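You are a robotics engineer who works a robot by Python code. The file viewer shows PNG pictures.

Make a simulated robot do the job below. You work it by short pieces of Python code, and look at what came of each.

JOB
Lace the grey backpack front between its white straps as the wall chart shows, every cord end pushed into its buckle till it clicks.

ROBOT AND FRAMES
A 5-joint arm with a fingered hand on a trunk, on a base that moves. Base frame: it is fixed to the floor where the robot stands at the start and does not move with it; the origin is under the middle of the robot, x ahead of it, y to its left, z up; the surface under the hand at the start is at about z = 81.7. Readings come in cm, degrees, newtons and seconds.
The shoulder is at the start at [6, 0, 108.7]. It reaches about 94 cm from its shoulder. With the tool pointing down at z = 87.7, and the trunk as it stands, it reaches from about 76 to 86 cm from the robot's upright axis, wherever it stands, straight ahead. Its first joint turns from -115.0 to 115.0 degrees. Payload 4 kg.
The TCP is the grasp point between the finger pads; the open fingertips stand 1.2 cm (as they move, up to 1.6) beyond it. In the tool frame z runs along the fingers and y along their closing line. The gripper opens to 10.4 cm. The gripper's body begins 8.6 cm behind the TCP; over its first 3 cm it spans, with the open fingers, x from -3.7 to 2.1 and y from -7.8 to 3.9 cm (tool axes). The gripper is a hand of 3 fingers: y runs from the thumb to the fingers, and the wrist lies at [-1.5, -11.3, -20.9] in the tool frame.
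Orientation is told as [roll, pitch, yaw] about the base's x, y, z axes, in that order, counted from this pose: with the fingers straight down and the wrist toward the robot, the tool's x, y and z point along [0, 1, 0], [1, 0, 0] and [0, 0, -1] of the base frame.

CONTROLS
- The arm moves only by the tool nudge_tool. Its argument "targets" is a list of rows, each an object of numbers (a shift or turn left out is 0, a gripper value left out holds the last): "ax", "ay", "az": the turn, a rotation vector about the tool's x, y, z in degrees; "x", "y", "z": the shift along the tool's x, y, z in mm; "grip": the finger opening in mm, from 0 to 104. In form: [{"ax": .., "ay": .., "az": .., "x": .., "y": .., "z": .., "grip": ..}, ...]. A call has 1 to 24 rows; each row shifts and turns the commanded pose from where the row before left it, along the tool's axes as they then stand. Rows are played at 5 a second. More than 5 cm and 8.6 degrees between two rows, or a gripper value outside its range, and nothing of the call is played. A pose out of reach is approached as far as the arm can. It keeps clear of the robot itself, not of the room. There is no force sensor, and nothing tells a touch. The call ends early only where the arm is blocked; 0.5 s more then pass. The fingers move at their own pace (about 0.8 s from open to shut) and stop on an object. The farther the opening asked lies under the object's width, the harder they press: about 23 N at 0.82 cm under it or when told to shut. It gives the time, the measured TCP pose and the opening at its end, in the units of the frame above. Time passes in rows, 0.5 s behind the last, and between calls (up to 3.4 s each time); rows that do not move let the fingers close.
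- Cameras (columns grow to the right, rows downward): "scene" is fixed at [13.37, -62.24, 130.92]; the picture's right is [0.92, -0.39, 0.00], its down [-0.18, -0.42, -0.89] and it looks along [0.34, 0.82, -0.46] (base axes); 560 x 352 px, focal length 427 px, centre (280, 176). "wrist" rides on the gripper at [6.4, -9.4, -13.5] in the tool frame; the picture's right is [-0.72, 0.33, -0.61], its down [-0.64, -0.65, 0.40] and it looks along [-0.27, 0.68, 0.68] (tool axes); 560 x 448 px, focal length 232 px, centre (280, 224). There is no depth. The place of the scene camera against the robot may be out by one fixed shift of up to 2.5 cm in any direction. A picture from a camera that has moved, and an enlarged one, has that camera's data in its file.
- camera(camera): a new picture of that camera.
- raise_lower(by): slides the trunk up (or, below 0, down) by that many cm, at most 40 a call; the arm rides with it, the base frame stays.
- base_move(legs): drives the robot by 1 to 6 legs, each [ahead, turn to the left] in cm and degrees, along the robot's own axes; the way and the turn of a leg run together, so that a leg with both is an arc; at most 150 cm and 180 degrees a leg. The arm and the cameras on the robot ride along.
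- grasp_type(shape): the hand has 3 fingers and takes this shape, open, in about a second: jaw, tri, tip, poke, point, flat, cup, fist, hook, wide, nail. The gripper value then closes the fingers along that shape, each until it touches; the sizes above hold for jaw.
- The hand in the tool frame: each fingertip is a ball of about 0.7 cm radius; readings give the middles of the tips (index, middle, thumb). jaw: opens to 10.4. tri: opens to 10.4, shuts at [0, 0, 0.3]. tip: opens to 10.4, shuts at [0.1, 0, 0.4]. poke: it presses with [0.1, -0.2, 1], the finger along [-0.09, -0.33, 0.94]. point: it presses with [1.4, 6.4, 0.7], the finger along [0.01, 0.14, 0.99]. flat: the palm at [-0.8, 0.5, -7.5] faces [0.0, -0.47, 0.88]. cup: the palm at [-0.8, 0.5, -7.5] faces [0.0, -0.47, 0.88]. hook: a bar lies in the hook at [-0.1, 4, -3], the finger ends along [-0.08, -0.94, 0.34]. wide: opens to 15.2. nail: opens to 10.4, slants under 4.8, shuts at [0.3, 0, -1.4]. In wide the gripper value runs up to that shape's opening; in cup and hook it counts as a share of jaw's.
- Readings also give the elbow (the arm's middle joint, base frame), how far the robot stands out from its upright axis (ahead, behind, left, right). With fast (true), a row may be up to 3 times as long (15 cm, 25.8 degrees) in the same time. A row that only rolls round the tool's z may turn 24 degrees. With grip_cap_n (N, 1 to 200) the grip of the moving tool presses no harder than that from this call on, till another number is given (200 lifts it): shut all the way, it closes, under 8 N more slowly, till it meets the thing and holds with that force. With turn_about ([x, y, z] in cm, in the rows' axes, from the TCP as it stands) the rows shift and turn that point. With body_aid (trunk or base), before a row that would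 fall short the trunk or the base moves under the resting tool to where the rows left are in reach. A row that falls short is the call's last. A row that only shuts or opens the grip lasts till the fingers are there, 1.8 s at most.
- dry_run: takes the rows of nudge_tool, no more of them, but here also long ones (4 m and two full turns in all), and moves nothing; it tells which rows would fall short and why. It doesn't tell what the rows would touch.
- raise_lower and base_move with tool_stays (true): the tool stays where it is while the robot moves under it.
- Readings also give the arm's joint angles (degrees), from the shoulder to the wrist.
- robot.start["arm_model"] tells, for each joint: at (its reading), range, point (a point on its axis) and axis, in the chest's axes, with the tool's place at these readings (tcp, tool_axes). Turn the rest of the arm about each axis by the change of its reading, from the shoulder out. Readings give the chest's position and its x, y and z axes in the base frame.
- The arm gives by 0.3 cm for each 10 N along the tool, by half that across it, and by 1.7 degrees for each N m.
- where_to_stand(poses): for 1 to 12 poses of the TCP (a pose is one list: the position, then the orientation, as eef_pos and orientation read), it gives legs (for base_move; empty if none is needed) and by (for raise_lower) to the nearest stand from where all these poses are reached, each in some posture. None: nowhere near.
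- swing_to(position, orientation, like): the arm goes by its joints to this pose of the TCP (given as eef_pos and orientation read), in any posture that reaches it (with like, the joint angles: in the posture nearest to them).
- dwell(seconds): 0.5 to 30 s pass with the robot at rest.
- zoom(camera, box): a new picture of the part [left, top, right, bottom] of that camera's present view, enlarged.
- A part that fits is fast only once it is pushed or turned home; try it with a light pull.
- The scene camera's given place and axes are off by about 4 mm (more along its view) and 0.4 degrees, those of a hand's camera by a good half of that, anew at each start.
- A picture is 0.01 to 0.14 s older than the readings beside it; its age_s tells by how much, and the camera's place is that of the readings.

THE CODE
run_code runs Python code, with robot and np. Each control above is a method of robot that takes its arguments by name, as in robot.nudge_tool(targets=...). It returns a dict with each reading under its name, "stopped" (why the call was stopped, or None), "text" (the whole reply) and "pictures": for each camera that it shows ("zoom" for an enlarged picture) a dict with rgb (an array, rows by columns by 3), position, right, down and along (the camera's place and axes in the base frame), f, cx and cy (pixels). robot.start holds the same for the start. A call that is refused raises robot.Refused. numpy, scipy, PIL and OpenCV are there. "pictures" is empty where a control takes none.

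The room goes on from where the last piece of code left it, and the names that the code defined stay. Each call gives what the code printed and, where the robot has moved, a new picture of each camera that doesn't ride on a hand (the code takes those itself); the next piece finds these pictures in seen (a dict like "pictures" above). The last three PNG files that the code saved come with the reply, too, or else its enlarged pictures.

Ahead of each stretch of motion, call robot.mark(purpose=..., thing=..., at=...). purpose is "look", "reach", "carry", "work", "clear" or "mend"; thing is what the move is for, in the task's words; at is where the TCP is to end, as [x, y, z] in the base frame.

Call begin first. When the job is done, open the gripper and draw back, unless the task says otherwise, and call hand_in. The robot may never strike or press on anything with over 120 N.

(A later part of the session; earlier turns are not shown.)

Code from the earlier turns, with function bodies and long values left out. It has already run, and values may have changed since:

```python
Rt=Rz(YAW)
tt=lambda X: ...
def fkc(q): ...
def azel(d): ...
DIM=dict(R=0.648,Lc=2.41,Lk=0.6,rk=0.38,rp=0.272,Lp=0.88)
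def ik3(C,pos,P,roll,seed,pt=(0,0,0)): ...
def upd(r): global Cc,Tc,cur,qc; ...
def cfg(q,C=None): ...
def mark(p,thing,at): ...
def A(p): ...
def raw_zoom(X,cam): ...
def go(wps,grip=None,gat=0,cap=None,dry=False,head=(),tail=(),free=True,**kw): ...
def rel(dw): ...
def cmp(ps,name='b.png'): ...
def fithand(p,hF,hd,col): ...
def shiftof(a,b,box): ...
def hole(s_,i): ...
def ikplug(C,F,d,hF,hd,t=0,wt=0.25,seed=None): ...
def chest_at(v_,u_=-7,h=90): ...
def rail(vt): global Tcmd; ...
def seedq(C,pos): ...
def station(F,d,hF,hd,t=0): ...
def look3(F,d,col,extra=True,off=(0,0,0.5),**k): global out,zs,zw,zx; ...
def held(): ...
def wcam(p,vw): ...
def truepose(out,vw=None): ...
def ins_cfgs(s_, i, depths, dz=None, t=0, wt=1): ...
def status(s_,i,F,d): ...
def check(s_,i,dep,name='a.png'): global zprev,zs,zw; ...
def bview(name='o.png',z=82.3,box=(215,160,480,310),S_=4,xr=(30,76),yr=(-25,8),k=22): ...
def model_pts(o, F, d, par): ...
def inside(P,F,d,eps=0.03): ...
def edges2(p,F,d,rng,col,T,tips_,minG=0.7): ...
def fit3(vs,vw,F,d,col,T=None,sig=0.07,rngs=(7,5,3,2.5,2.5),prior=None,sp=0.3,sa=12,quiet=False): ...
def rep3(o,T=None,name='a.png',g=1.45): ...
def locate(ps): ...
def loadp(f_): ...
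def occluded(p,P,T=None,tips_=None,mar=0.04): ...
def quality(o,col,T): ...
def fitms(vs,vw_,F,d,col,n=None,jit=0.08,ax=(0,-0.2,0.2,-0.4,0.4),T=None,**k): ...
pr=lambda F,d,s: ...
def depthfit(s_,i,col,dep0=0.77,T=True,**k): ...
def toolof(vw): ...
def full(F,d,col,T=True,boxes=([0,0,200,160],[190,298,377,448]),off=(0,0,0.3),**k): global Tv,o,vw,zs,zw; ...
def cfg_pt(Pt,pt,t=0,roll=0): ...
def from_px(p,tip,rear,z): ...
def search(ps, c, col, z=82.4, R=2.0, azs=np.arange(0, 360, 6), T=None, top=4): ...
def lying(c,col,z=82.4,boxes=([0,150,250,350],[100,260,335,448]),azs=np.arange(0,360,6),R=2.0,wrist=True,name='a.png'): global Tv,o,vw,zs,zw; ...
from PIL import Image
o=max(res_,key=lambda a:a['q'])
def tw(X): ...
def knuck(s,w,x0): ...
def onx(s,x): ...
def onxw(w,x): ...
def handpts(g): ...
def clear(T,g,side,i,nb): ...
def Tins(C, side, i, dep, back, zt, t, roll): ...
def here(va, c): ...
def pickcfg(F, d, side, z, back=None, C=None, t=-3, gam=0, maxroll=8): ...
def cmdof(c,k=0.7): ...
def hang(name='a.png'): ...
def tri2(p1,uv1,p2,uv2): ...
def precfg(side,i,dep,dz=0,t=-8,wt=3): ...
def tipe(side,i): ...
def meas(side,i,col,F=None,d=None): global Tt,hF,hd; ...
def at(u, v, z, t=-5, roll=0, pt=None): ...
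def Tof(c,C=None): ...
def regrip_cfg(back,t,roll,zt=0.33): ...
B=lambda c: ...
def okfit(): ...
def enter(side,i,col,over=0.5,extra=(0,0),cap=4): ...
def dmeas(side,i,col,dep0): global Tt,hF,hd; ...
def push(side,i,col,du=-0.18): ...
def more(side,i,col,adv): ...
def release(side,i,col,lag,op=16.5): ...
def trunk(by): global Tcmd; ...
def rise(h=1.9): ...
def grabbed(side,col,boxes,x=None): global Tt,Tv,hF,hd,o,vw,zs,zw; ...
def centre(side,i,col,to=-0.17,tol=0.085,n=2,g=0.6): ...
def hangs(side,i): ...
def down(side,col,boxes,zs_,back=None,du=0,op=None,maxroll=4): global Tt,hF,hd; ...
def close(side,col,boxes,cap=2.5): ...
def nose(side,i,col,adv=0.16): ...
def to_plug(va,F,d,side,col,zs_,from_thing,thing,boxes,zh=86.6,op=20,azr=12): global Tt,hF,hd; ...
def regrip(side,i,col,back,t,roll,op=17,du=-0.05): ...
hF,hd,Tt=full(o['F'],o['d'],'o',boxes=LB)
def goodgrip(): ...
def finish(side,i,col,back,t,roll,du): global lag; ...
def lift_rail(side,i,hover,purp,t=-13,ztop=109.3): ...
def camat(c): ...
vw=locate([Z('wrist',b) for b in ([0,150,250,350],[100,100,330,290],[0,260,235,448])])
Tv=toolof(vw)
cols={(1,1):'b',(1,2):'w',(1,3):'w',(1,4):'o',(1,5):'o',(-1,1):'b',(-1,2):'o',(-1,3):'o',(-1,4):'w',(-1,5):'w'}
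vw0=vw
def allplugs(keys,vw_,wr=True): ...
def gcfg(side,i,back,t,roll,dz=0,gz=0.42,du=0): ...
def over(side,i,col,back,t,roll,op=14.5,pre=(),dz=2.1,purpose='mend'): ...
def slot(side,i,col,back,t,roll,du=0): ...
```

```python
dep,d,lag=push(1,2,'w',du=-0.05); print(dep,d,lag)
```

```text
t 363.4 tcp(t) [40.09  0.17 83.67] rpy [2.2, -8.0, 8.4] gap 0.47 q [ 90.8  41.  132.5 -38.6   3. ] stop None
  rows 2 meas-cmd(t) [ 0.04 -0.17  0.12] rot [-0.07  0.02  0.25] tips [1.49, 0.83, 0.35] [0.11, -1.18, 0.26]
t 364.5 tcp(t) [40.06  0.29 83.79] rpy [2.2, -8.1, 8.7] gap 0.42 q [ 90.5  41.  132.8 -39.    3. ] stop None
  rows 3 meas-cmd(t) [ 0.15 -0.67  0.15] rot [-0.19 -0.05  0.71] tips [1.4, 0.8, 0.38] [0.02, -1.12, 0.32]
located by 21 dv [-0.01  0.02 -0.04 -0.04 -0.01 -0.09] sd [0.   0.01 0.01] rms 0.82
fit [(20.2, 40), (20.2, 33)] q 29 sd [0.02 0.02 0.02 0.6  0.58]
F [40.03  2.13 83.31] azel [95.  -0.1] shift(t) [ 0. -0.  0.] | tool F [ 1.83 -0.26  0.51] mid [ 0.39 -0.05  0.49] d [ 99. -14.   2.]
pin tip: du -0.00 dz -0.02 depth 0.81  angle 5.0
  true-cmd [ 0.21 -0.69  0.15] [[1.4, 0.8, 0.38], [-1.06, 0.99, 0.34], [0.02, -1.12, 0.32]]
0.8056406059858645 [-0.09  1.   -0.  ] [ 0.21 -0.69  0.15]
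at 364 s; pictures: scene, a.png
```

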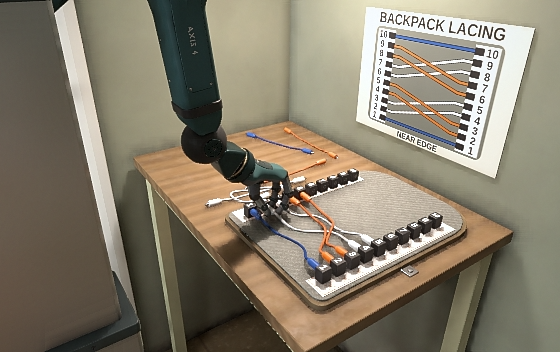

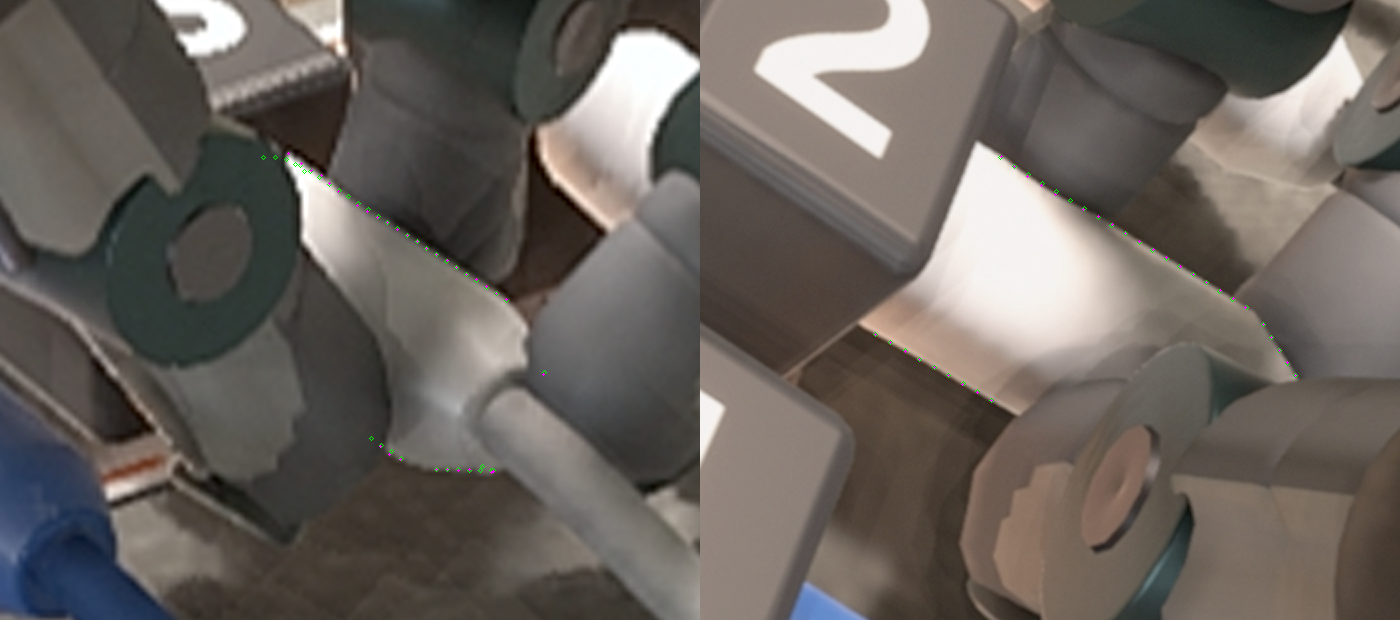

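```python
go([rel(Rt@[-0.26,-0.25,0])],step=0.2,ease=False,free=False); dep,d,lag=dmeas(1,2,'w',0.82); print(dep,d,lag)
```

```text
t 365.2 tcp(t) [39.97  0.19 83.85] rpy [2.1, -8.3, 8.7] gap 0.38 q [ 90.7  40.8 133.1 -39.4   2.9] stop None
  rows 2 meas-cmd(t) [ 0.33 -0.48  0.21] rot [-0.38 -0.25  0.5 ] tips [1.38, 0.85, 0.43] [0.02, -1.12, 0.32]
located by 21 dv [-0.04 -0.06 -0.01  0.07 -0.1  -0.06] sd [0.   0.01 0.01] rms 0.83
fit [(21.3, 40), (19.5, 34)] q 30 sd [0.02 0.02 0.02 0.6  0.57]
F [40.01  2.14 83.32] azel [94.2 -0.7] shift(t) [0. 0. 0.] | tool F [ 1.86 -0.19  0.57] mid [ 0.42 -0.    0.52] d [ 99.1 -12.8   3.1]
pin tip: du -0.01 dz -0.02 depth 0.82  angle 4.3
  true-cmd [ 0.38 -0.41  0.2 ] [[1.38, 0.85, 0.43], [-1.06, 0.99, 0.34], [0.02, -1.12, 0.32]]
0.816499234727496 [-0.07  1.   -0.01] [ 0.38 -0.41  0.2 ]
at 365 s; pictures: scene, a.png
```

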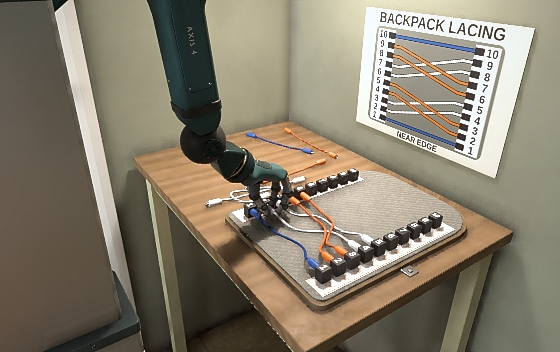

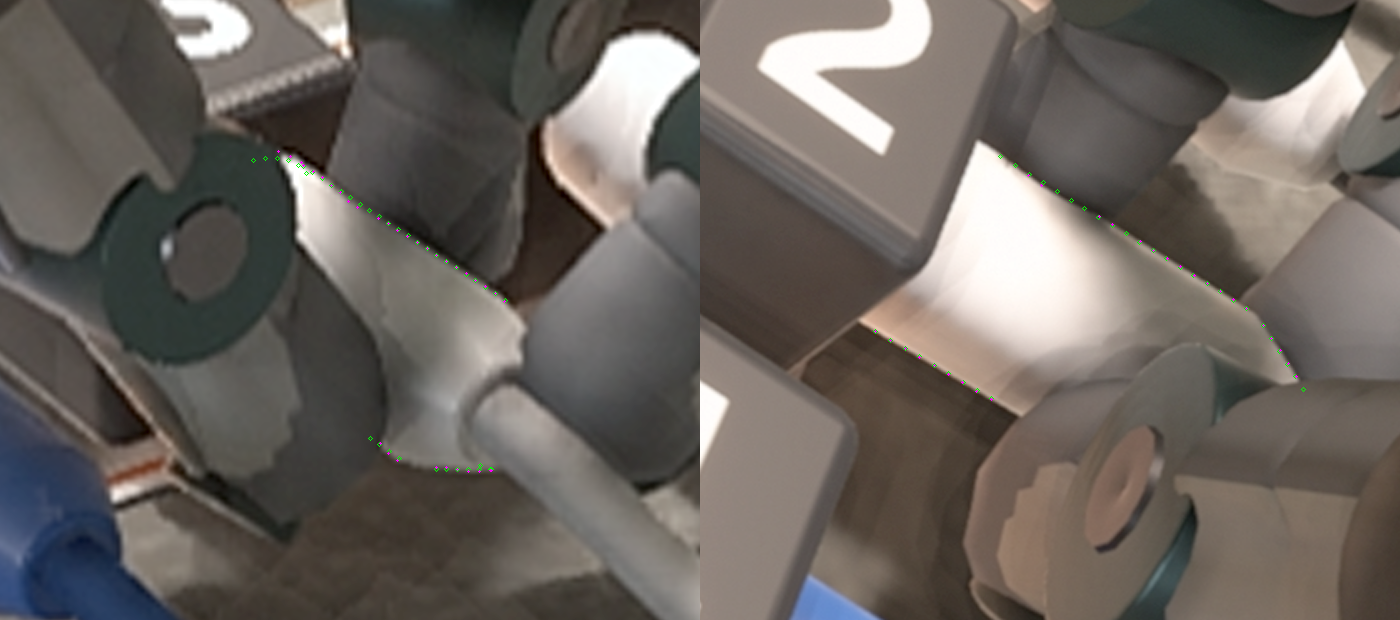

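```python
H,dH=hole(1,2)
c=gcfg(1,2,1.75,-8,-1.5,gz=0.38,du=0.12); q,e=ik3(Cc,c[:3],c[3],c[4],qc,pt=(0,0,0)); T=Cc@fkc(q); print(clear(T,0.7+15/20,1,2,(-1,1)),T[:3,:3].T@dH)
c[2]-=0.08
go([rel(Rt@[0.3,-0.35,0])],step=0.5,ease=False,free=False,tail=[dict(grip=15)])
go([c],step=0.3,astep=2.5,ease=False,free=False); print(dmeas(1,2,'w',0.82))
```

```text
{'buckle': 0.37, -1: 0.15, 1: 0.15} [ 1.    0.02 -0.02]
t 366.6 tcp(t) [39.82  0.21 83.68] rpy [2.1, -8.2, 8.6] gap 1.67 q [ 90.7  41.1 133.  -39.5   2.9] stop None
  rows 2 meas-cmd(t) [-0.13 -0.12  0.04] rot [-0.27 -0.16  0.15] tips [0.49, 1.5, 0.39] [0.02, -1.5, 0.33]
t 367.3 tcp(t) [39.82  0.42 83.59] rpy [-1.0, -7.8, 12.6] gap 1.6 q [ 90.3  40.9 132.6 -38.4  -1.4] stop None
  rows 2 meas-cmd(t) [-0.2  -0.04 -0.03] rot [0.16 0.05 0.12] tips [0.63, 1.44, 0.33] [0.02, -1.61, 0.35]
located by 19 dv [-0.04 -0.02 -0.05 -0.01  0.02  0.06] sd [0.   0.01 0.01] rms 0.73
fit [(35.9, 62), (24.4, 43)] q 45 sd [0.01 0.02 0.02 0.42 0.43]
F [39.95  2.11 83.34] azel [90.3  2.3] shift(t) [ 0.01  0.   -0.  ] | tool F [1.77 0.   0.28] mid [ 0.32 -0.02  0.37] d [99.8  1.3 -5.7]
pin tip: du -0.00 dz 0.04 depth 0.79  angle 2.4
  true-cmd [-0.09 -0.12  0.02] [[0.63, 1.44, 0.33], [-1.09, 1.54, 0.45], [0.02, -1.61, 0.35]]
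(np.float64(0.7864147744400951), array([-0.  ,  1.  ,  0.04]), array([-0.09, -0.12,  0.02]))
at 367 s; pictures: scene, a.png
```

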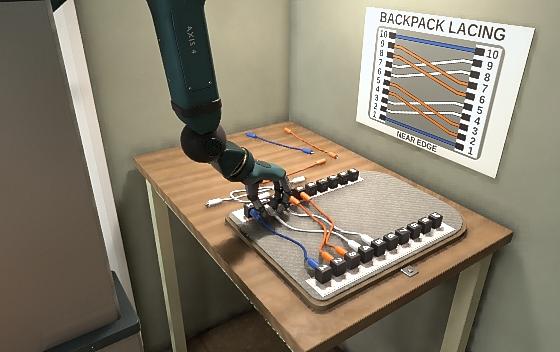

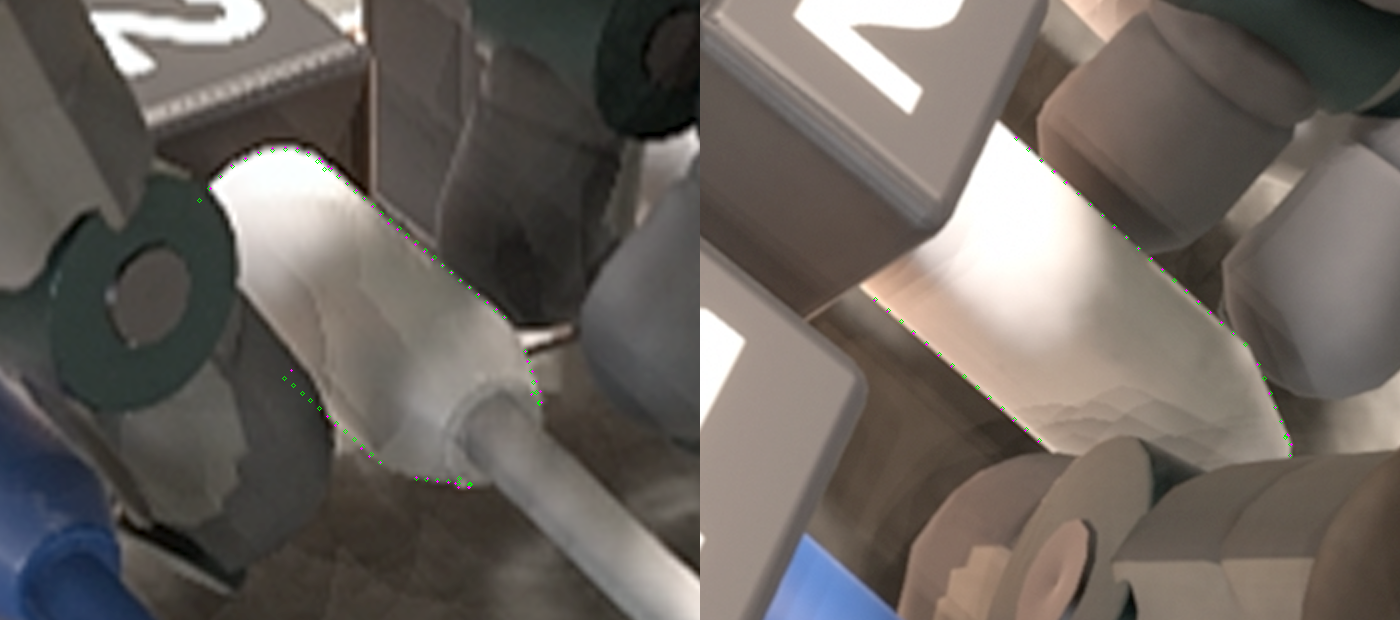

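```python
def push2(side,i,col,du=0,adv=None,cap=22,dzz=0):
    dep=tipe(side,i)[1]; d=tt(o['d']); mid=hF-(1.5 if side>0 else 2.0)*hd
    e=tt(Tt[:3,:3]@np.array([0,mid[1]+0.05,mid[2]-0.37]))
    up=np.clip(d[2]*2.2,-0.15,0.2)+dzz; su=np.clip(d[0]*2.2,-0.2,0.2)+du; adv=0.86-dep+0.45 if adv is None else adv
    h=np.array([e[0]*0.7,0,e[2]*0.6]); head=[]
    if np.abs(h).max()>0.07: go([rel(Rt@h)],step=0.4,ease=False,free=False,cap=cap,tail=[dict(grip=0)])
    else: head=[dict(grip=0)]
    go([rel(Rt@[su,side*adv*0.4,up]),rel(Rt@[su,side*adv,up])],step=0.25,ease=False,free=False,head=head,cap=cap)
    return dmeas(side,i,col,0.82)
dep,d,lag=push2(1,2,'w'); print(dep,d,lag)
```

```text
t 368.8 tcp(t) [39.97  0.68 83.65] rpy [-1.1, -8.0, 13.3] gap 0.6 q [ 89.7  40.9 132.6 -38.6  -1.7] stop None
  rows 4 meas-cmd(t) [-0.05 -0.3  -0.06] rot [-0.04 -0.03  0.06] tips [0.36, 1.11, 0.37] [-0.28, -1.02, 0.33]
located by 18 dv [-0.09  0.12 -0.05  0.02  0.01 -0.11] sd [0.   0.01 0.01] rms 0.75
fit [(23.8, 43), (16.4, 32)] q 29 sd [0.02 0.02 0.02 0.67 0.59]
F [40.03  2.13 83.33] azel [93.8 -1. ] shift(t) [ 0.01 -0.    0.  ] | tool F [1.52 0.01 0.33] mid [0.07 0.08 0.35] d [99.9 -4.3 -0.8]
pin tip: du 0.02 dz -0.01 depth 0.81  angle 3.9
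  true-cmd [-0.01 -0.36 -0.02] [[0.36, 1.11, 0.37], [-1.13, 1.07, 0.42], [-0.28, -1.02, 0.33]]
0.811211598221764 [-0.07  1.   -0.02] [-0.01 -0.36 -0.02]
at 369 s; pictures: scene, a.png
```

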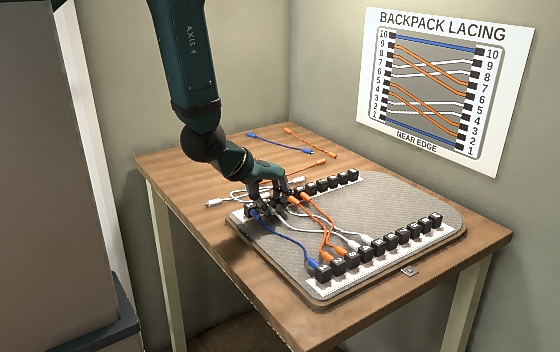

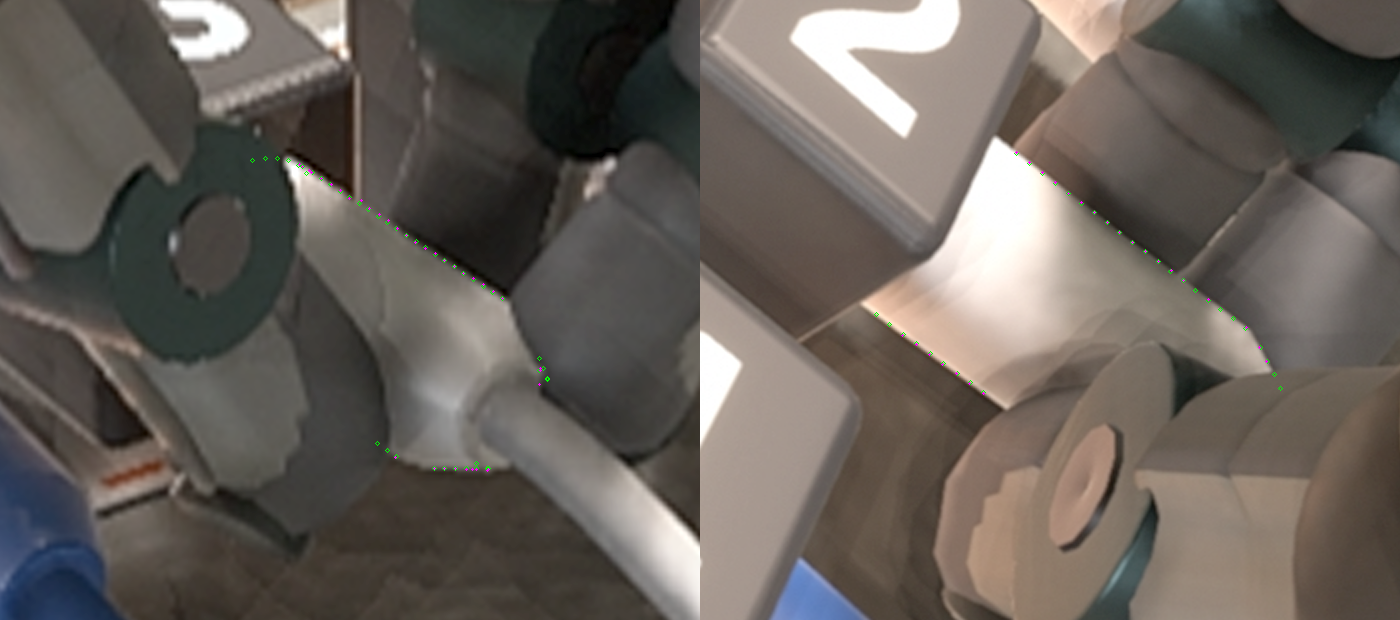

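```python
dep,d,lag=more(1,2,'w',0.1); print(dep,d,lag)
```

```text
t 369.4 tcp(t) [39.91  0.55 83.54] rpy [-1.2, -8.1, 13.6] gap 0.6 q [ 89.7  40.9 132.7 -38.8  -2. ] stop None
  rows 1 meas-cmd(t) [ 0.07 -0.49 -0.14] rot [-0.14 -0.23 -0.03] tips [0.36, 1.11, 0.37] [-0.28, -1.02, 0.33]
located by 18 dv [ 0.05  0.   -0.03  0.06  0.05 -0.04] sd [0.   0.01 0.01] rms 0.80
fit [(23.8, 45), (17.2, 32)] q 29 sd [0.02 0.02 0.02 0.61 0.59]
F [40.01  2.15 83.34] azel [92.8 -1.1] shift(t) [ 0.01 -0.    0.  ] | tool F [1.53 0.07 0.32] mid [0.08 0.1  0.33] d [100.   -2.1  -0.8]
pin tip: du 0.01 dz -0.00 depth 0.83  angle 3.0
  true-cmd [ 0.09 -0.41  0.01] [[0.36, 1.11, 0.37], [-1.13, 1.07, 0.42], [-0.28, -1.02, 0.33]]
0.8315684302175416 [-0.05  1.   -0.02] [ 0.09 -0.41  0.01]
at 369 s; pictures: scene, a.png
```

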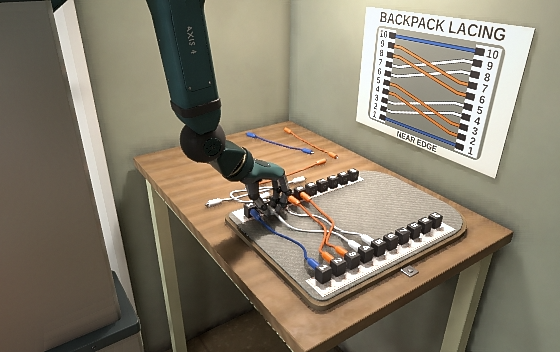

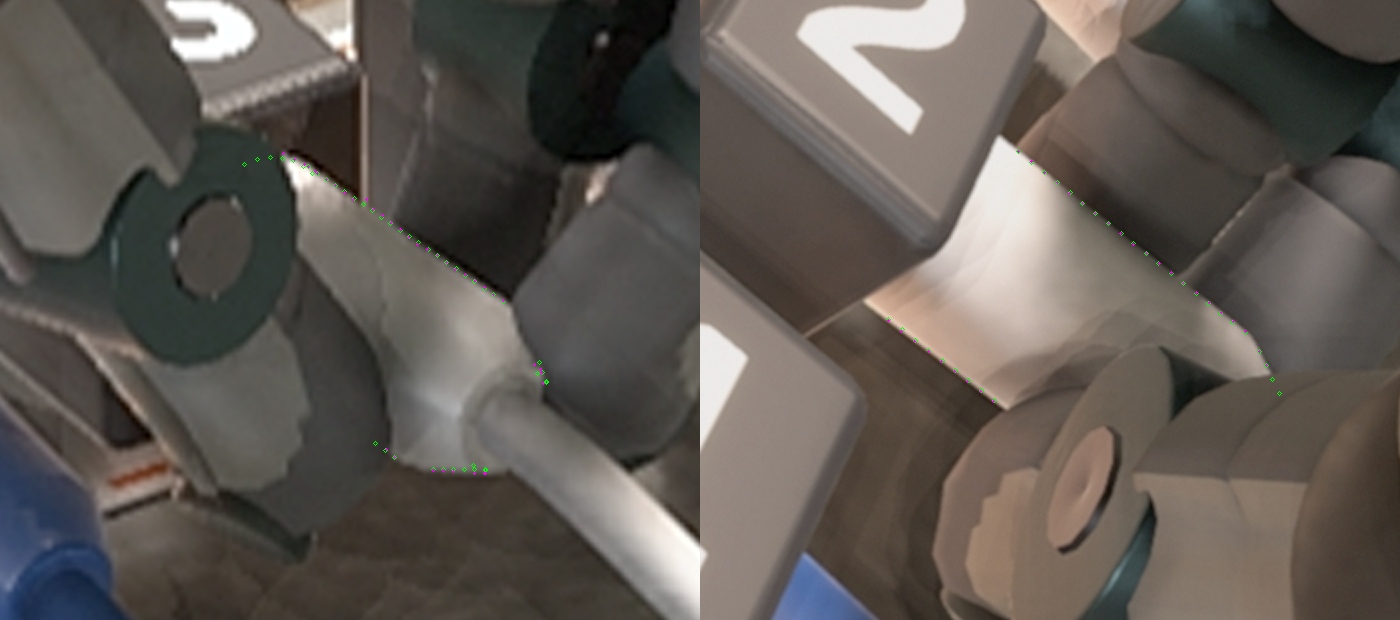

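```python
go([rel(Rt@[-0.22,0.0,-0.05])],step=0.25,ease=False,free=False); dep,d,lag=dmeas(1,2,'w',0.85); print(dep,d,lag)
```

```text
t 369.9 tcp(t) [39.77  0.7  83.68] rpy [-1.2, -8.1, 13.6] gap 0.6 q [ 89.8  40.9 133.  -39.   -1.9] stop None
  rows 1 meas-cmd(t) [ 0.15 -0.34  0.05] rot [-0.14 -0.22 -0.03] tips [0.38, 1.21, 0.42] [-0.27, -0.99, 0.29]
located by 18 dv [-0.06  0.02 -0.03  0.06 -0.04  0.02] sd [0.   0.01 0.01] rms 0.72
fit [(23.3, 43), (16.0, 32)] q 28 sd [0.02 0.02 0.02 0.62 0.57]
F [39.99  2.17 83.34] azel [90.6 -0.6] shift(t) [ 0.01 -0.    0.01] | tool F [1.55 0.18 0.33] mid [0.1  0.15 0.34] d [100.    1.7  -1.1]
pin tip: du 0.03 dz 0.00 depth 0.85  angle 0.9
  true-cmd [ 0.19 -0.42  0.04] [[0.38, 1.21, 0.42], [-1.13, 1.07, 0.42], [-0.27, -0.99, 0.29]]
0.8515438769660397 [-0.01  1.   -0.01] [ 0.19 -0.42  0.04]
at 370 s; pictures: scene, a.png
```

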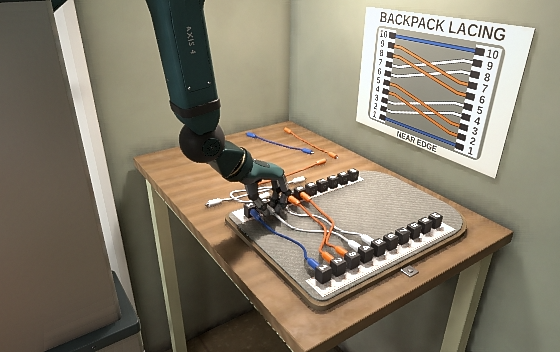

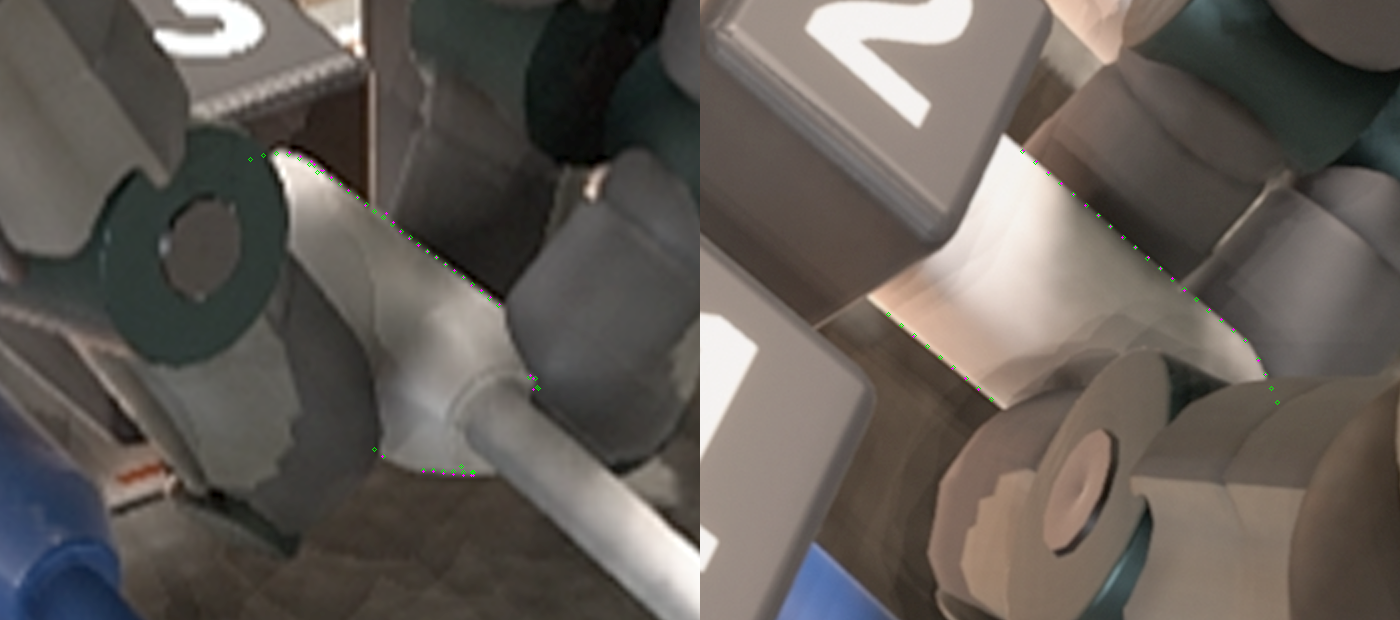

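```python
def release2(side,i,col,lag,op=15,pull=0.2):
    go([rel(Rt@[lag[0]*0.7,lag[1]-side*pull,0])],step=0.35,ease=False,free=False,tail=[{},dict(grip=op)])
    return dmeas(side,i,col,0.85)
print(release2(1,2,'w',lag))
```

```text
t 371.4 tcp(t) [39.78  0.41 83.75] rpy [-1.2, -8.2, 12.9] gap 1.61 q [ 90.1  40.8 133.  -39.   -1.7] stop None
  rows 4 meas-cmd(t) [ 0.03 -0.01  0.12] rot [-0.24 -0.21 -0.09] tips [0.65, 1.58, 0.48] [-0.04, -1.62, 0.34]
located by 18 dv [-0.06  0.1  -0.03 -0.07  0.02  0.  ] sd [0.   0.01 0.01] rms 0.73
fit [(31.7, 65), (25.0, 42)] q 41 sd [0.01 0.02 0.01 0.45 0.44]
F [39.97  2.17 83.36] azel [89.9 -0.9] shift(t) [0.01 0.   0.  ] | tool F [1.77 0.1  0.39] mid [0.32 0.07 0.4 ] d [100.    2.   -0.4]
pin tip: du 0.01 dz 0.02 depth 0.85  angle 0.9
  true-cmd [ 0.09 -0.02  0.15] [[0.65, 1.58, 0.48], [-1.07, 1.47, 0.45], [-0.04, -1.62, 0.34]]
(np.float64(0.8512982855840106), array([ 0.  ,  1.  , -0.02]), array([ 0.09, -0.02,  0.15]))
at 371 s; pictures: scene, a.png
```

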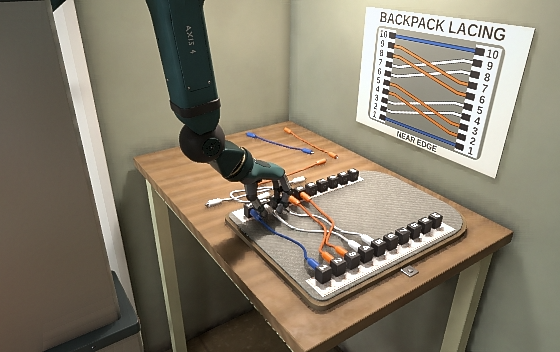

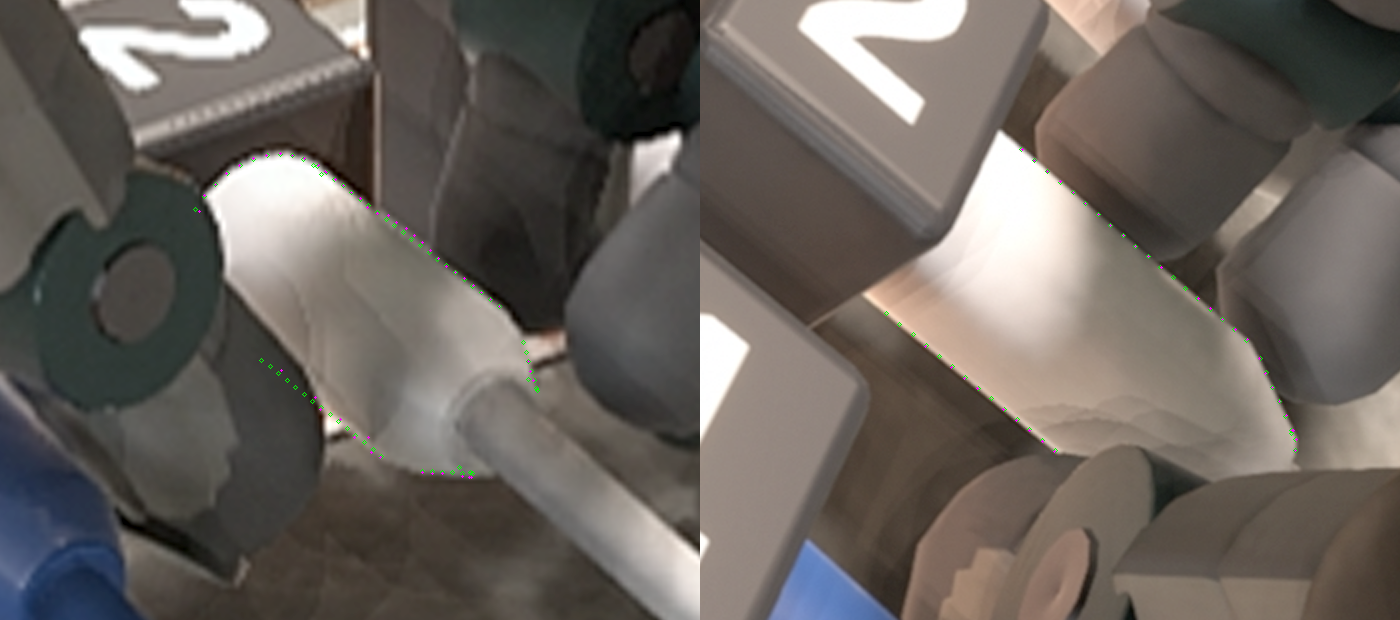

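```python
def square(side,i,col,n=3,tol=1.4):
    global lag
    for k in range(n):
        d=tt(o['d']); dep=tipe(side,i)[1]; ang=np.degrees(np.hypot(d[0],d[2]))
        if not okfit(): return False
        if ang<tol and dep>0.835: return True
        adv=np.clip(0.4+side*lag[1],0,0.25) if ang<3.5 or side*lag[1]>-0.3 else 0
        go([rel(Rt@[np.clip(d[0]*3.8,-0.25,0.25),side*adv,np.clip(d[2]*3.0,-0.2,0.2)])],step=0.25,ease=False,free=False); dep,d,lag=dmeas(side,i,col,0.83)
    d=tt(o['d']); return okfit() and np.degrees(np.hypot(d[0],d[2]))<tol and tipe(side,i)[1]>0.835
print(over(1,3,'w',1.75,-8,-1,op=15,pre=[rise(2.2)]))
if okfit(): print(slot(1,3,'w',1.75,-8,-1,du=0.05))
```

```text
t 372.6 tcp(t) [42.78  0.49 86.11] rpy [-0.8, -7.8, 12.5] gap 1.63 q [ 90.1  37.8 128.6 -31.2  -1.2] stop None
  rows 4 meas-cmd(t) [-0.14  0.04  0.27] rot [ 0.17 -0.07 -0.16] tips [0.65, 1.58, 0.48] [-0.04, -1.62, 0.34]
located by 24 dv [ 0.07 -0.07 -0.05  0.01  0.03 -0.05] sd [0.   0.01 0.01] rms 0.78
fit [(39.7, 73), (23.5, 59)] q 43 sd [0.02 0.02 0.02 0.53 0.64]
F [43.08  1.83 83.36] azel [85.3 -0.9] shift(t) [ 0.  0. -0.] | tool F [ 1.39 -0.11  2.83] mid [-0.06 -0.24  2.81] d [99.6  9.   1.4]
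pin tip: du 0.00 dz 0.02 depth 0.51  angle 4.7
  true-cmd [-0.09  0.03  0.35] [[0.65, 1.58, 0.48], [-1.07, 1.47, 0.45], [-0.04, -1.62, 0.34]]
(np.float64(0.512645923166798), array([ 0.08,  1.  , -0.02]), array([-0.09,  0.03,  0.35]))
t 374.1 tcp(t) [43.    0.41 83.65] rpy [-0.8, -7.8, 12.5] gap 1.44 q [ 90.1  42.4 126.9 -34.   -1.2] stop None
  rows 5 meas-cmd(t) [-0.07 -0.02  0.19] rot [ 0.18 -0.06 -0.19] tips [0.65, 1.58, 0.48] [0.03, -1.4, 0.28]
located by 20 dv [ 0.08 -0.   -0.18 -0.02 -0.03 -0.1 ] sd [0.   0.01 0.01] rms 0.83
fit [(31.2, 55), (22.2, 36)] q 40 sd [0.01 0.02 0.02 0.47 0.46]
F [43.14  2.11 83.33] azel [87.9  2.4] shift(t) [0.01 0.   0.01] | tool F [1.65 0.07 0.34] mid [ 0.2  -0.01  0.42] d [99.7  5.4 -5. ]
pin tip: du 0.01 dz 0.04 depth 0.79  angle 3.2
  true-cmd [-0.04  0.03  0.22] [[0.65, 1.58, 0.48], [-1.07, 1.47, 0.45], [0.03, -1.4, 0.28]]
(np.float64(0.7851167809477457), array([0.04, 1.  , 0.04]), array([-0.04,  0.03,  0.22]))
at 374 s; pictures: scene, a.png
```

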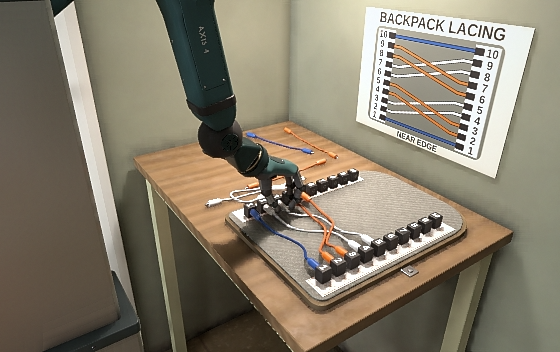

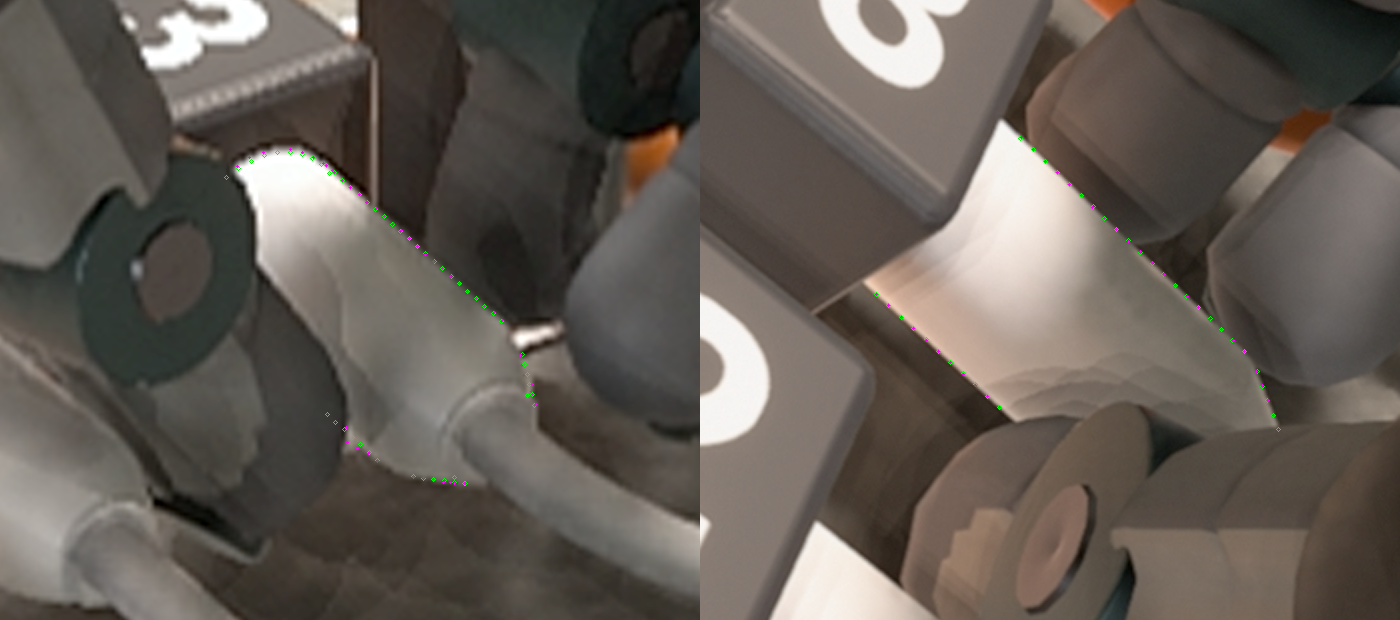

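```python
dep,d,lag=push2(1,3,'w',du=-0.14); print(dep,d,lag)
ok=square(1,3,'w') if cur['fingertips'][0][0]<1.0 else False; print(ok)
```

```text
t 375.6 tcp(t) [42.99  0.69 83.58] rpy [-0.8, -7.9, 12.8] gap 0.65 q [ 89.8  42.4 127.1 -34.3  -1.2] stop None
  rows 4 meas-cmd(t) [-0.02 -0.27  0.02] rot [ 0.09 -0.1   0.12] tips [0.27, 1.08, 0.32] [-0.24, -0.99, 0.31]
located by 20 dv [-0.13  0.   -0.08  0.01 -0.11  0.06] sd [0.   0.01 0.01] rms 0.75
fit [(24.2, 43), (17.6, 30)] q 31 sd [0.02 0.03 0.02 0.57 0.56]
F [43.16  2.15 83.31] azel [88.2  1.2] shift(t) [0.01 0.   0.01] | tool F [1.46 0.18 0.35] mid [0.01 0.11 0.39] d [99.8  5.1 -2.8]
pin tip: du 0.03 dz 0.00 depth 0.83  angle 2.1
  true-cmd [-0.06 -0.26  0.1 ] [[0.27, 1.08, 0.32], [-1.06, 1.06, 0.4], [-0.24, -0.99, 0.31]]
0.8308920333150869 [0.03 1.   0.02] [-0.06 -0.26  0.1 ]
t 376.0 tcp(t) [42.97  0.74 83.68] rpy [-0.8, -7.8, 13.0] gap 0.59 q [ 89.7  42.4 127.  -34.2  -1.2] stop None
  rows 1 meas-cmd(t) [-0.16 -0.34  0.06] rot [ 0.19 -0.1   0.07] tips [-0.01, 1.11, 0.4] [-0.24, -0.99, 0.31]
located by 20 dv [ 0.01  0.02 -0.08  0.07  0.01 -0.02] sd [0.   0.01 0.01] rms 0.70
fit [(28.1, 46), (15.9, 28)] q 33 sd [0.02 0.03 0.02 0.57 0.53]
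F [43.16  2.16 83.32] azel [88.3  1.4] shift(t) [0.01 0.   0.01] | tool F [1.38 0.17 0.35] mid [-0.07  0.09  0.4 ] d [99.8  5.2 -3.1]
pin tip: du 0.03 dz 0.01 depth 0.85  angle 2.2
  true-cmd [-0.17 -0.3   0.05] [[-0.01, 1.11, 0.4], [-1.06, 1.06, 0.4], [-0.24, -0.99, 0.31]]
t 376.6 tcp(t) [42.97  0.84 83.65] rpy [-1.2, -8.2, 13.4] gap 0.57 q [ 89.5  42.5 126.8 -34.4  -1.6] stop None
  rows 1 meas-cmd(t) [-0.28 -0.33 -0.04] rot [-0.22 -0.52 -0.16] tips [-0.01, 1.11, 0.4] [-0.27, -1.07, 0.32]
located by 20 dv [-0.01  0.03 -0.04  0.06 -0.01 -0.11] sd [0.   0.01 0.01] rms 0.71
fit [(28.9, 47), (15.9, 28)] q 34 sd [0.02 0.03 0.02 0.58 0.56]
F [43.17  2.17 83.33] azel [90.2  0.2] shift(t) [0.01 0.   0.01] | tool F [1.3  0.07 0.37] mid [-0.15  0.03  0.39] d [100.    2.5  -1.8]
pin tip: du 0.01 dz 0.00 depth 0.85  angle 0.2
  true-cmd [-0.16 -0.3   0.01] [[-0.01, 1.11, 0.4], [-1.06, 1.06, 0.4], [-0.27, -1.07, 0.32]]
True
at 377 s; pictures: scene, a.png
```

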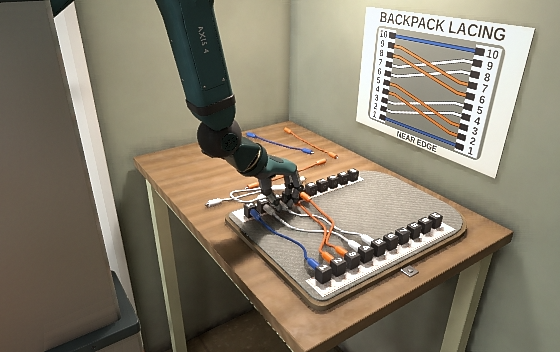

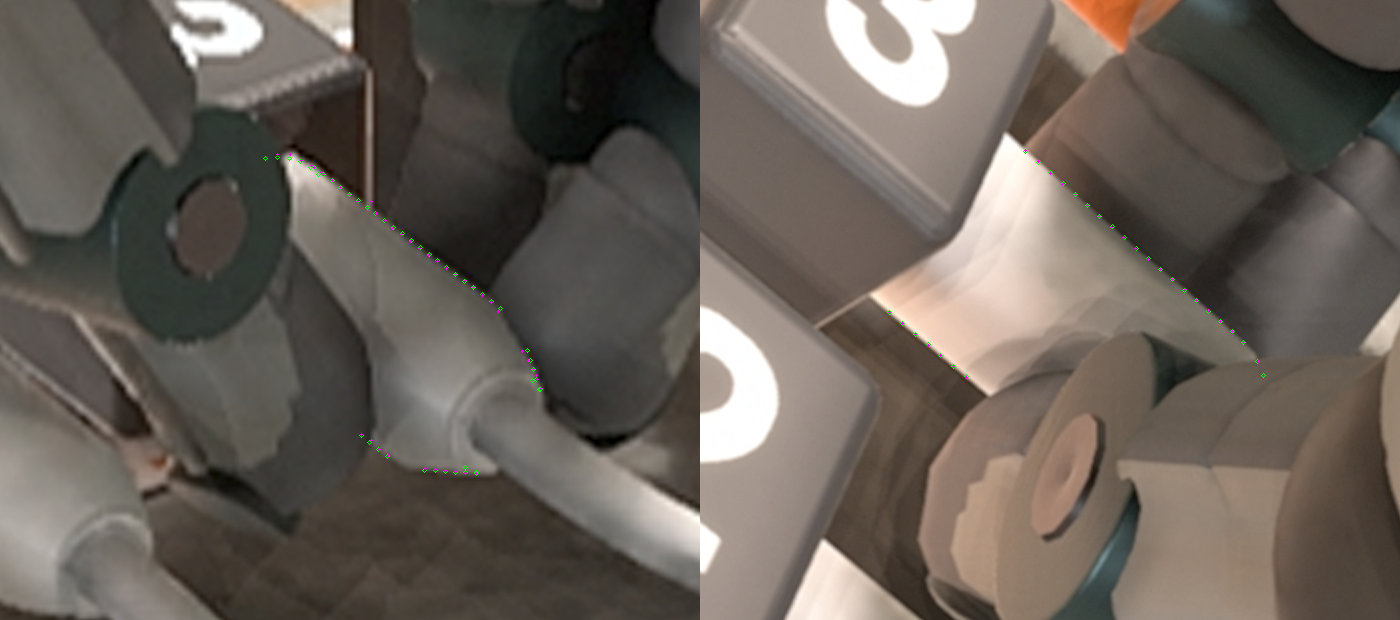

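```python
dep,d,lag=release2(1,3,'w',lag); print(dep,d); Image.open('a.png').save('b.png')
if dep>0.835 and np.hypot(d[0],d[2])<0.025:
    c1=rise(2.2); c2=gcfg(1,4,1.75,-6,-1,dz=2.6)
    print(over(1,5,'o',1.75,-4,-1,op=16,pre=[c1,c2]))
    if okfit(): print(slot(1,5,'o',1.75,-4,-1,du=0.1))
```

```text
t 378.5 tcp(t) [43.02  0.72 83.7 ] rpy [-0.8, -8.3, 12.8] gap 1.48 q [ 89.8  42.4 127.1 -34.9  -1.1] stop None
  rows 4 meas-cmd(t) [-0.12  0.05  0.01] rot [-0.31 -0.13 -0.12] tips [0.04, 1.52, 0.38] [-0.2, -1.54, 0.25]
located by 20 dv [ 0.    0.21 -0.03  0.01 -0.03  0.07] sd [0.   0.01 0.01] rms 0.80
fit [(34.6, 58), (24.7, 40)] q 45 sd [0.02 0.02 0.02 0.46 0.47]
F [43.15  2.15 83.35] azel [89.2  0.4] shift(t) [0.01 0.   0.01] | tool F [1.42 0.05 0.39] mid [-0.03  0.    0.41] d [99.9  3.1 -1.7]
pin tip: du 0.01 dz 0.03 depth 0.83  angle 0.9
  true-cmd [-0.07  0.06  0.05] [[0.04, 1.52, 0.38], [-1.18, 1.41, 0.42], [-0.2, -1.54, 0.25]]
0.827933964467808 [0.01 1.   0.01]
at 378 s; pictures: scene, a.png, b.png
```

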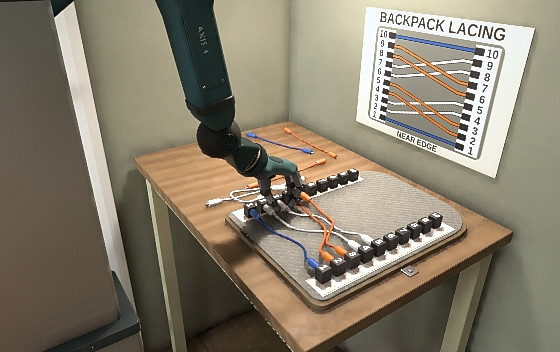

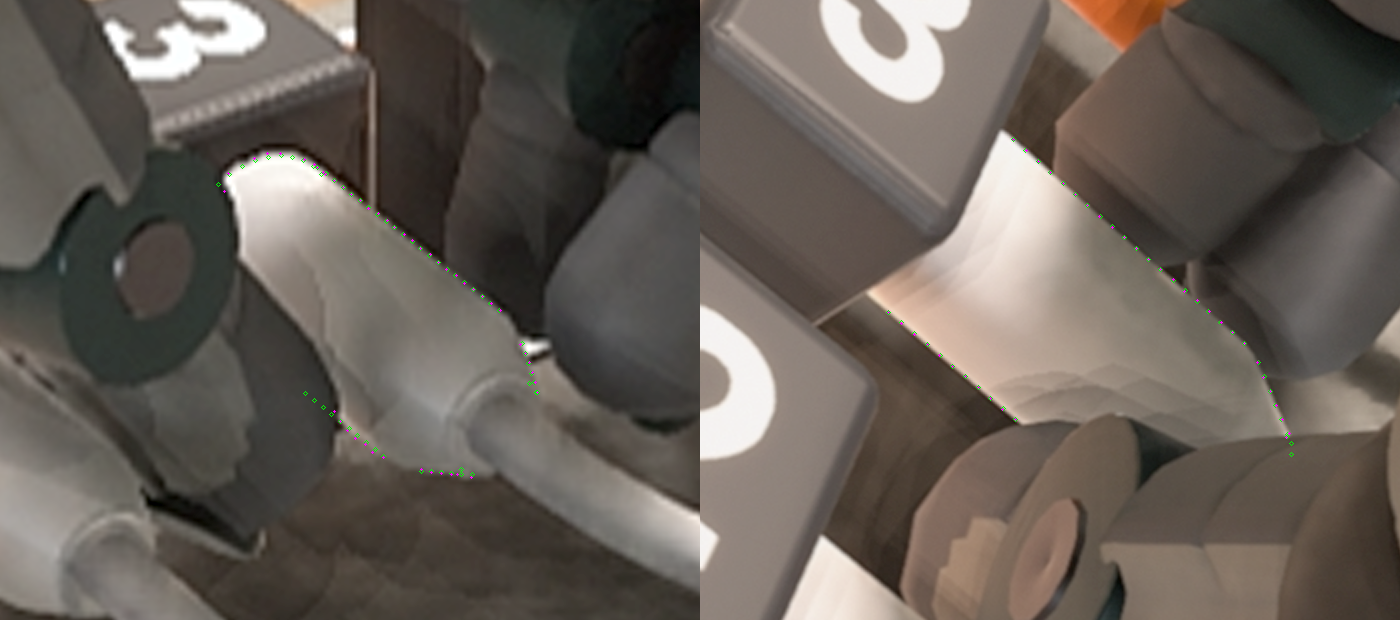

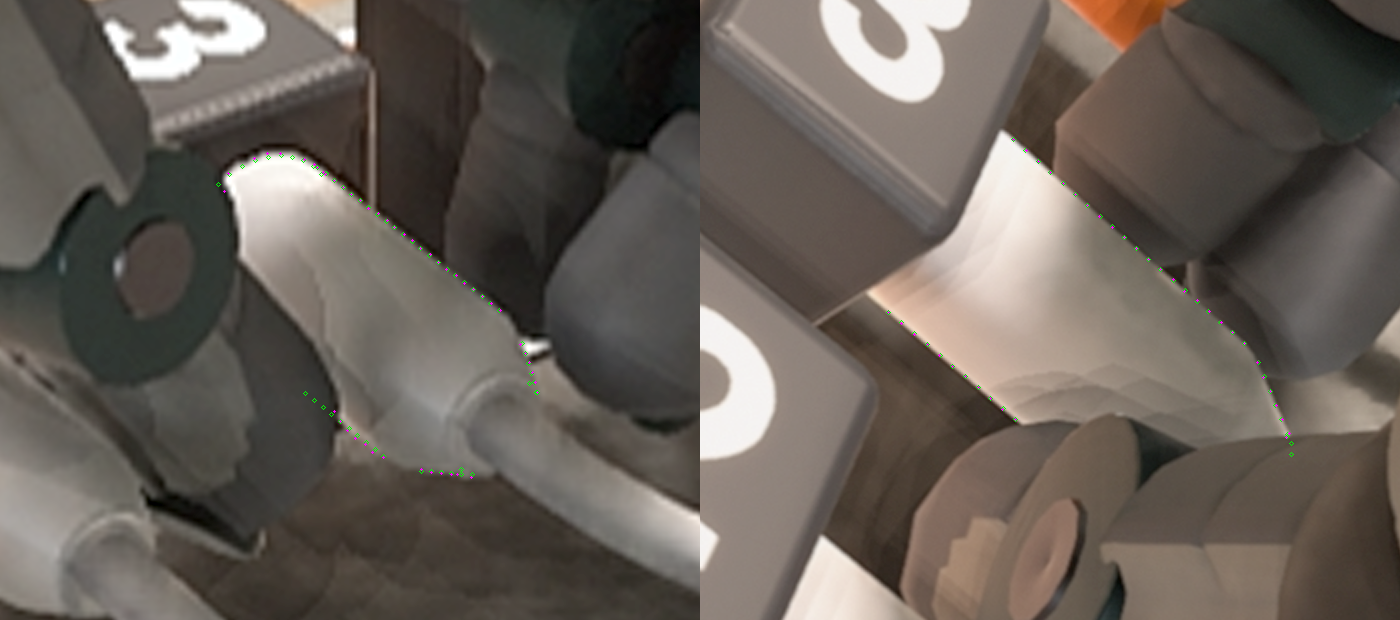

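```python
c1=rise(2.2); c1[:3]+=Rt@[0,-0.3,0]; c2=gcfg(1,4,1.85,-6,0,dz=2.6)
print(over(1,5,'o',1.8,-4,0,op=16,pre=[c1,c2]))
if okfit(): print(slot(1,5,'o',1.8,-4,0,du=0.1))
```

```text
t 380.1 tcp(t) [49.33  0.43 86.08] rpy [0.0, -4.2, 11.7] gap 1.7 q [ 90.1  42.3 113.9 -17.4   0. ] stop None
  rows 6 meas-cmd(t) [-0.1   0.03  0.23] rot [-0.22  0.02 -0.25] tips [0.58, 1.52, 0.37] [-0.13, -1.6, 0.29]
located by 23 dv [-0.12  0.09 -0.04  0.06 -0.05 -0.04] sd [0.   0.   0.01] rms 0.70
fit [(33.9, 70), (19.6, 37)] q 37 sd [0.02 0.06 0.02 0.74 0.93]
F [49.52  2.15 83.34] azel [86.3  0.1] shift(t) [ 0. -0. -0.] | tool F [1.63 0.04 2.74] mid [ 0.19 -0.05  2.74] d [99.8  6.   0.3]
pin tip: du 0.02 dz 0.01 depth 0.82  angle 3.7
  true-cmd [-0.17  0.11  0.22] [[0.58, 1.52, 0.37], [-1.07, 1.47, 0.38], [-0.13, -1.6, 0.29]]
(np.float64(0.8240050423045416), array([0.07, 1.  , 0.  ]), array([-0.17,  0.11,  0.22]))
t 381.4 tcp(t) [49.48  0.34 83.64] rpy [0.0, -4.3, 11.6] gap 1.7 q [ 90.2  46.2 112.2 -19.8  -0.1] stop None
  rows 5 meas-cmd(t) [-0.16  0.03  0.07] rot [-0.32  0.03 -0.25] tips [0.58, 1.52, 0.37] [-0.13, -1.6, 0.29]
located by 18 dv [ 0.12 -0.03  0.    0.07  0.09 -0.12] sd [0.   0.01 0.01] rms 0.59
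fit [(23.8, 49), (24.3, 41)] q 35 sd [0.02 0.02 0.02 0.51 0.51]
F [49.51  2.13 83.34] azel [86.6  0.2] shift(t) [ 0.  0. -0.] | tool F [ 1.71 -0.07  0.31] mid [ 0.26 -0.15  0.31] d [99.9  5.3 -0. ]
pin tip: du 0.01 dz 0.02 depth 0.81  angle 3.4
  true-cmd [-0.09  0.12  0.09] [[0.58, 1.52, 0.37], [-1.07, 1.47, 0.38], [-0.13, -1.6, 0.29]]
(np.float64(0.8135455857396767), array([0.06, 1.  , 0.  ]), array([-0.09,  0.12,  0.09]))
at 381 s; pictures: scene, a.png
```

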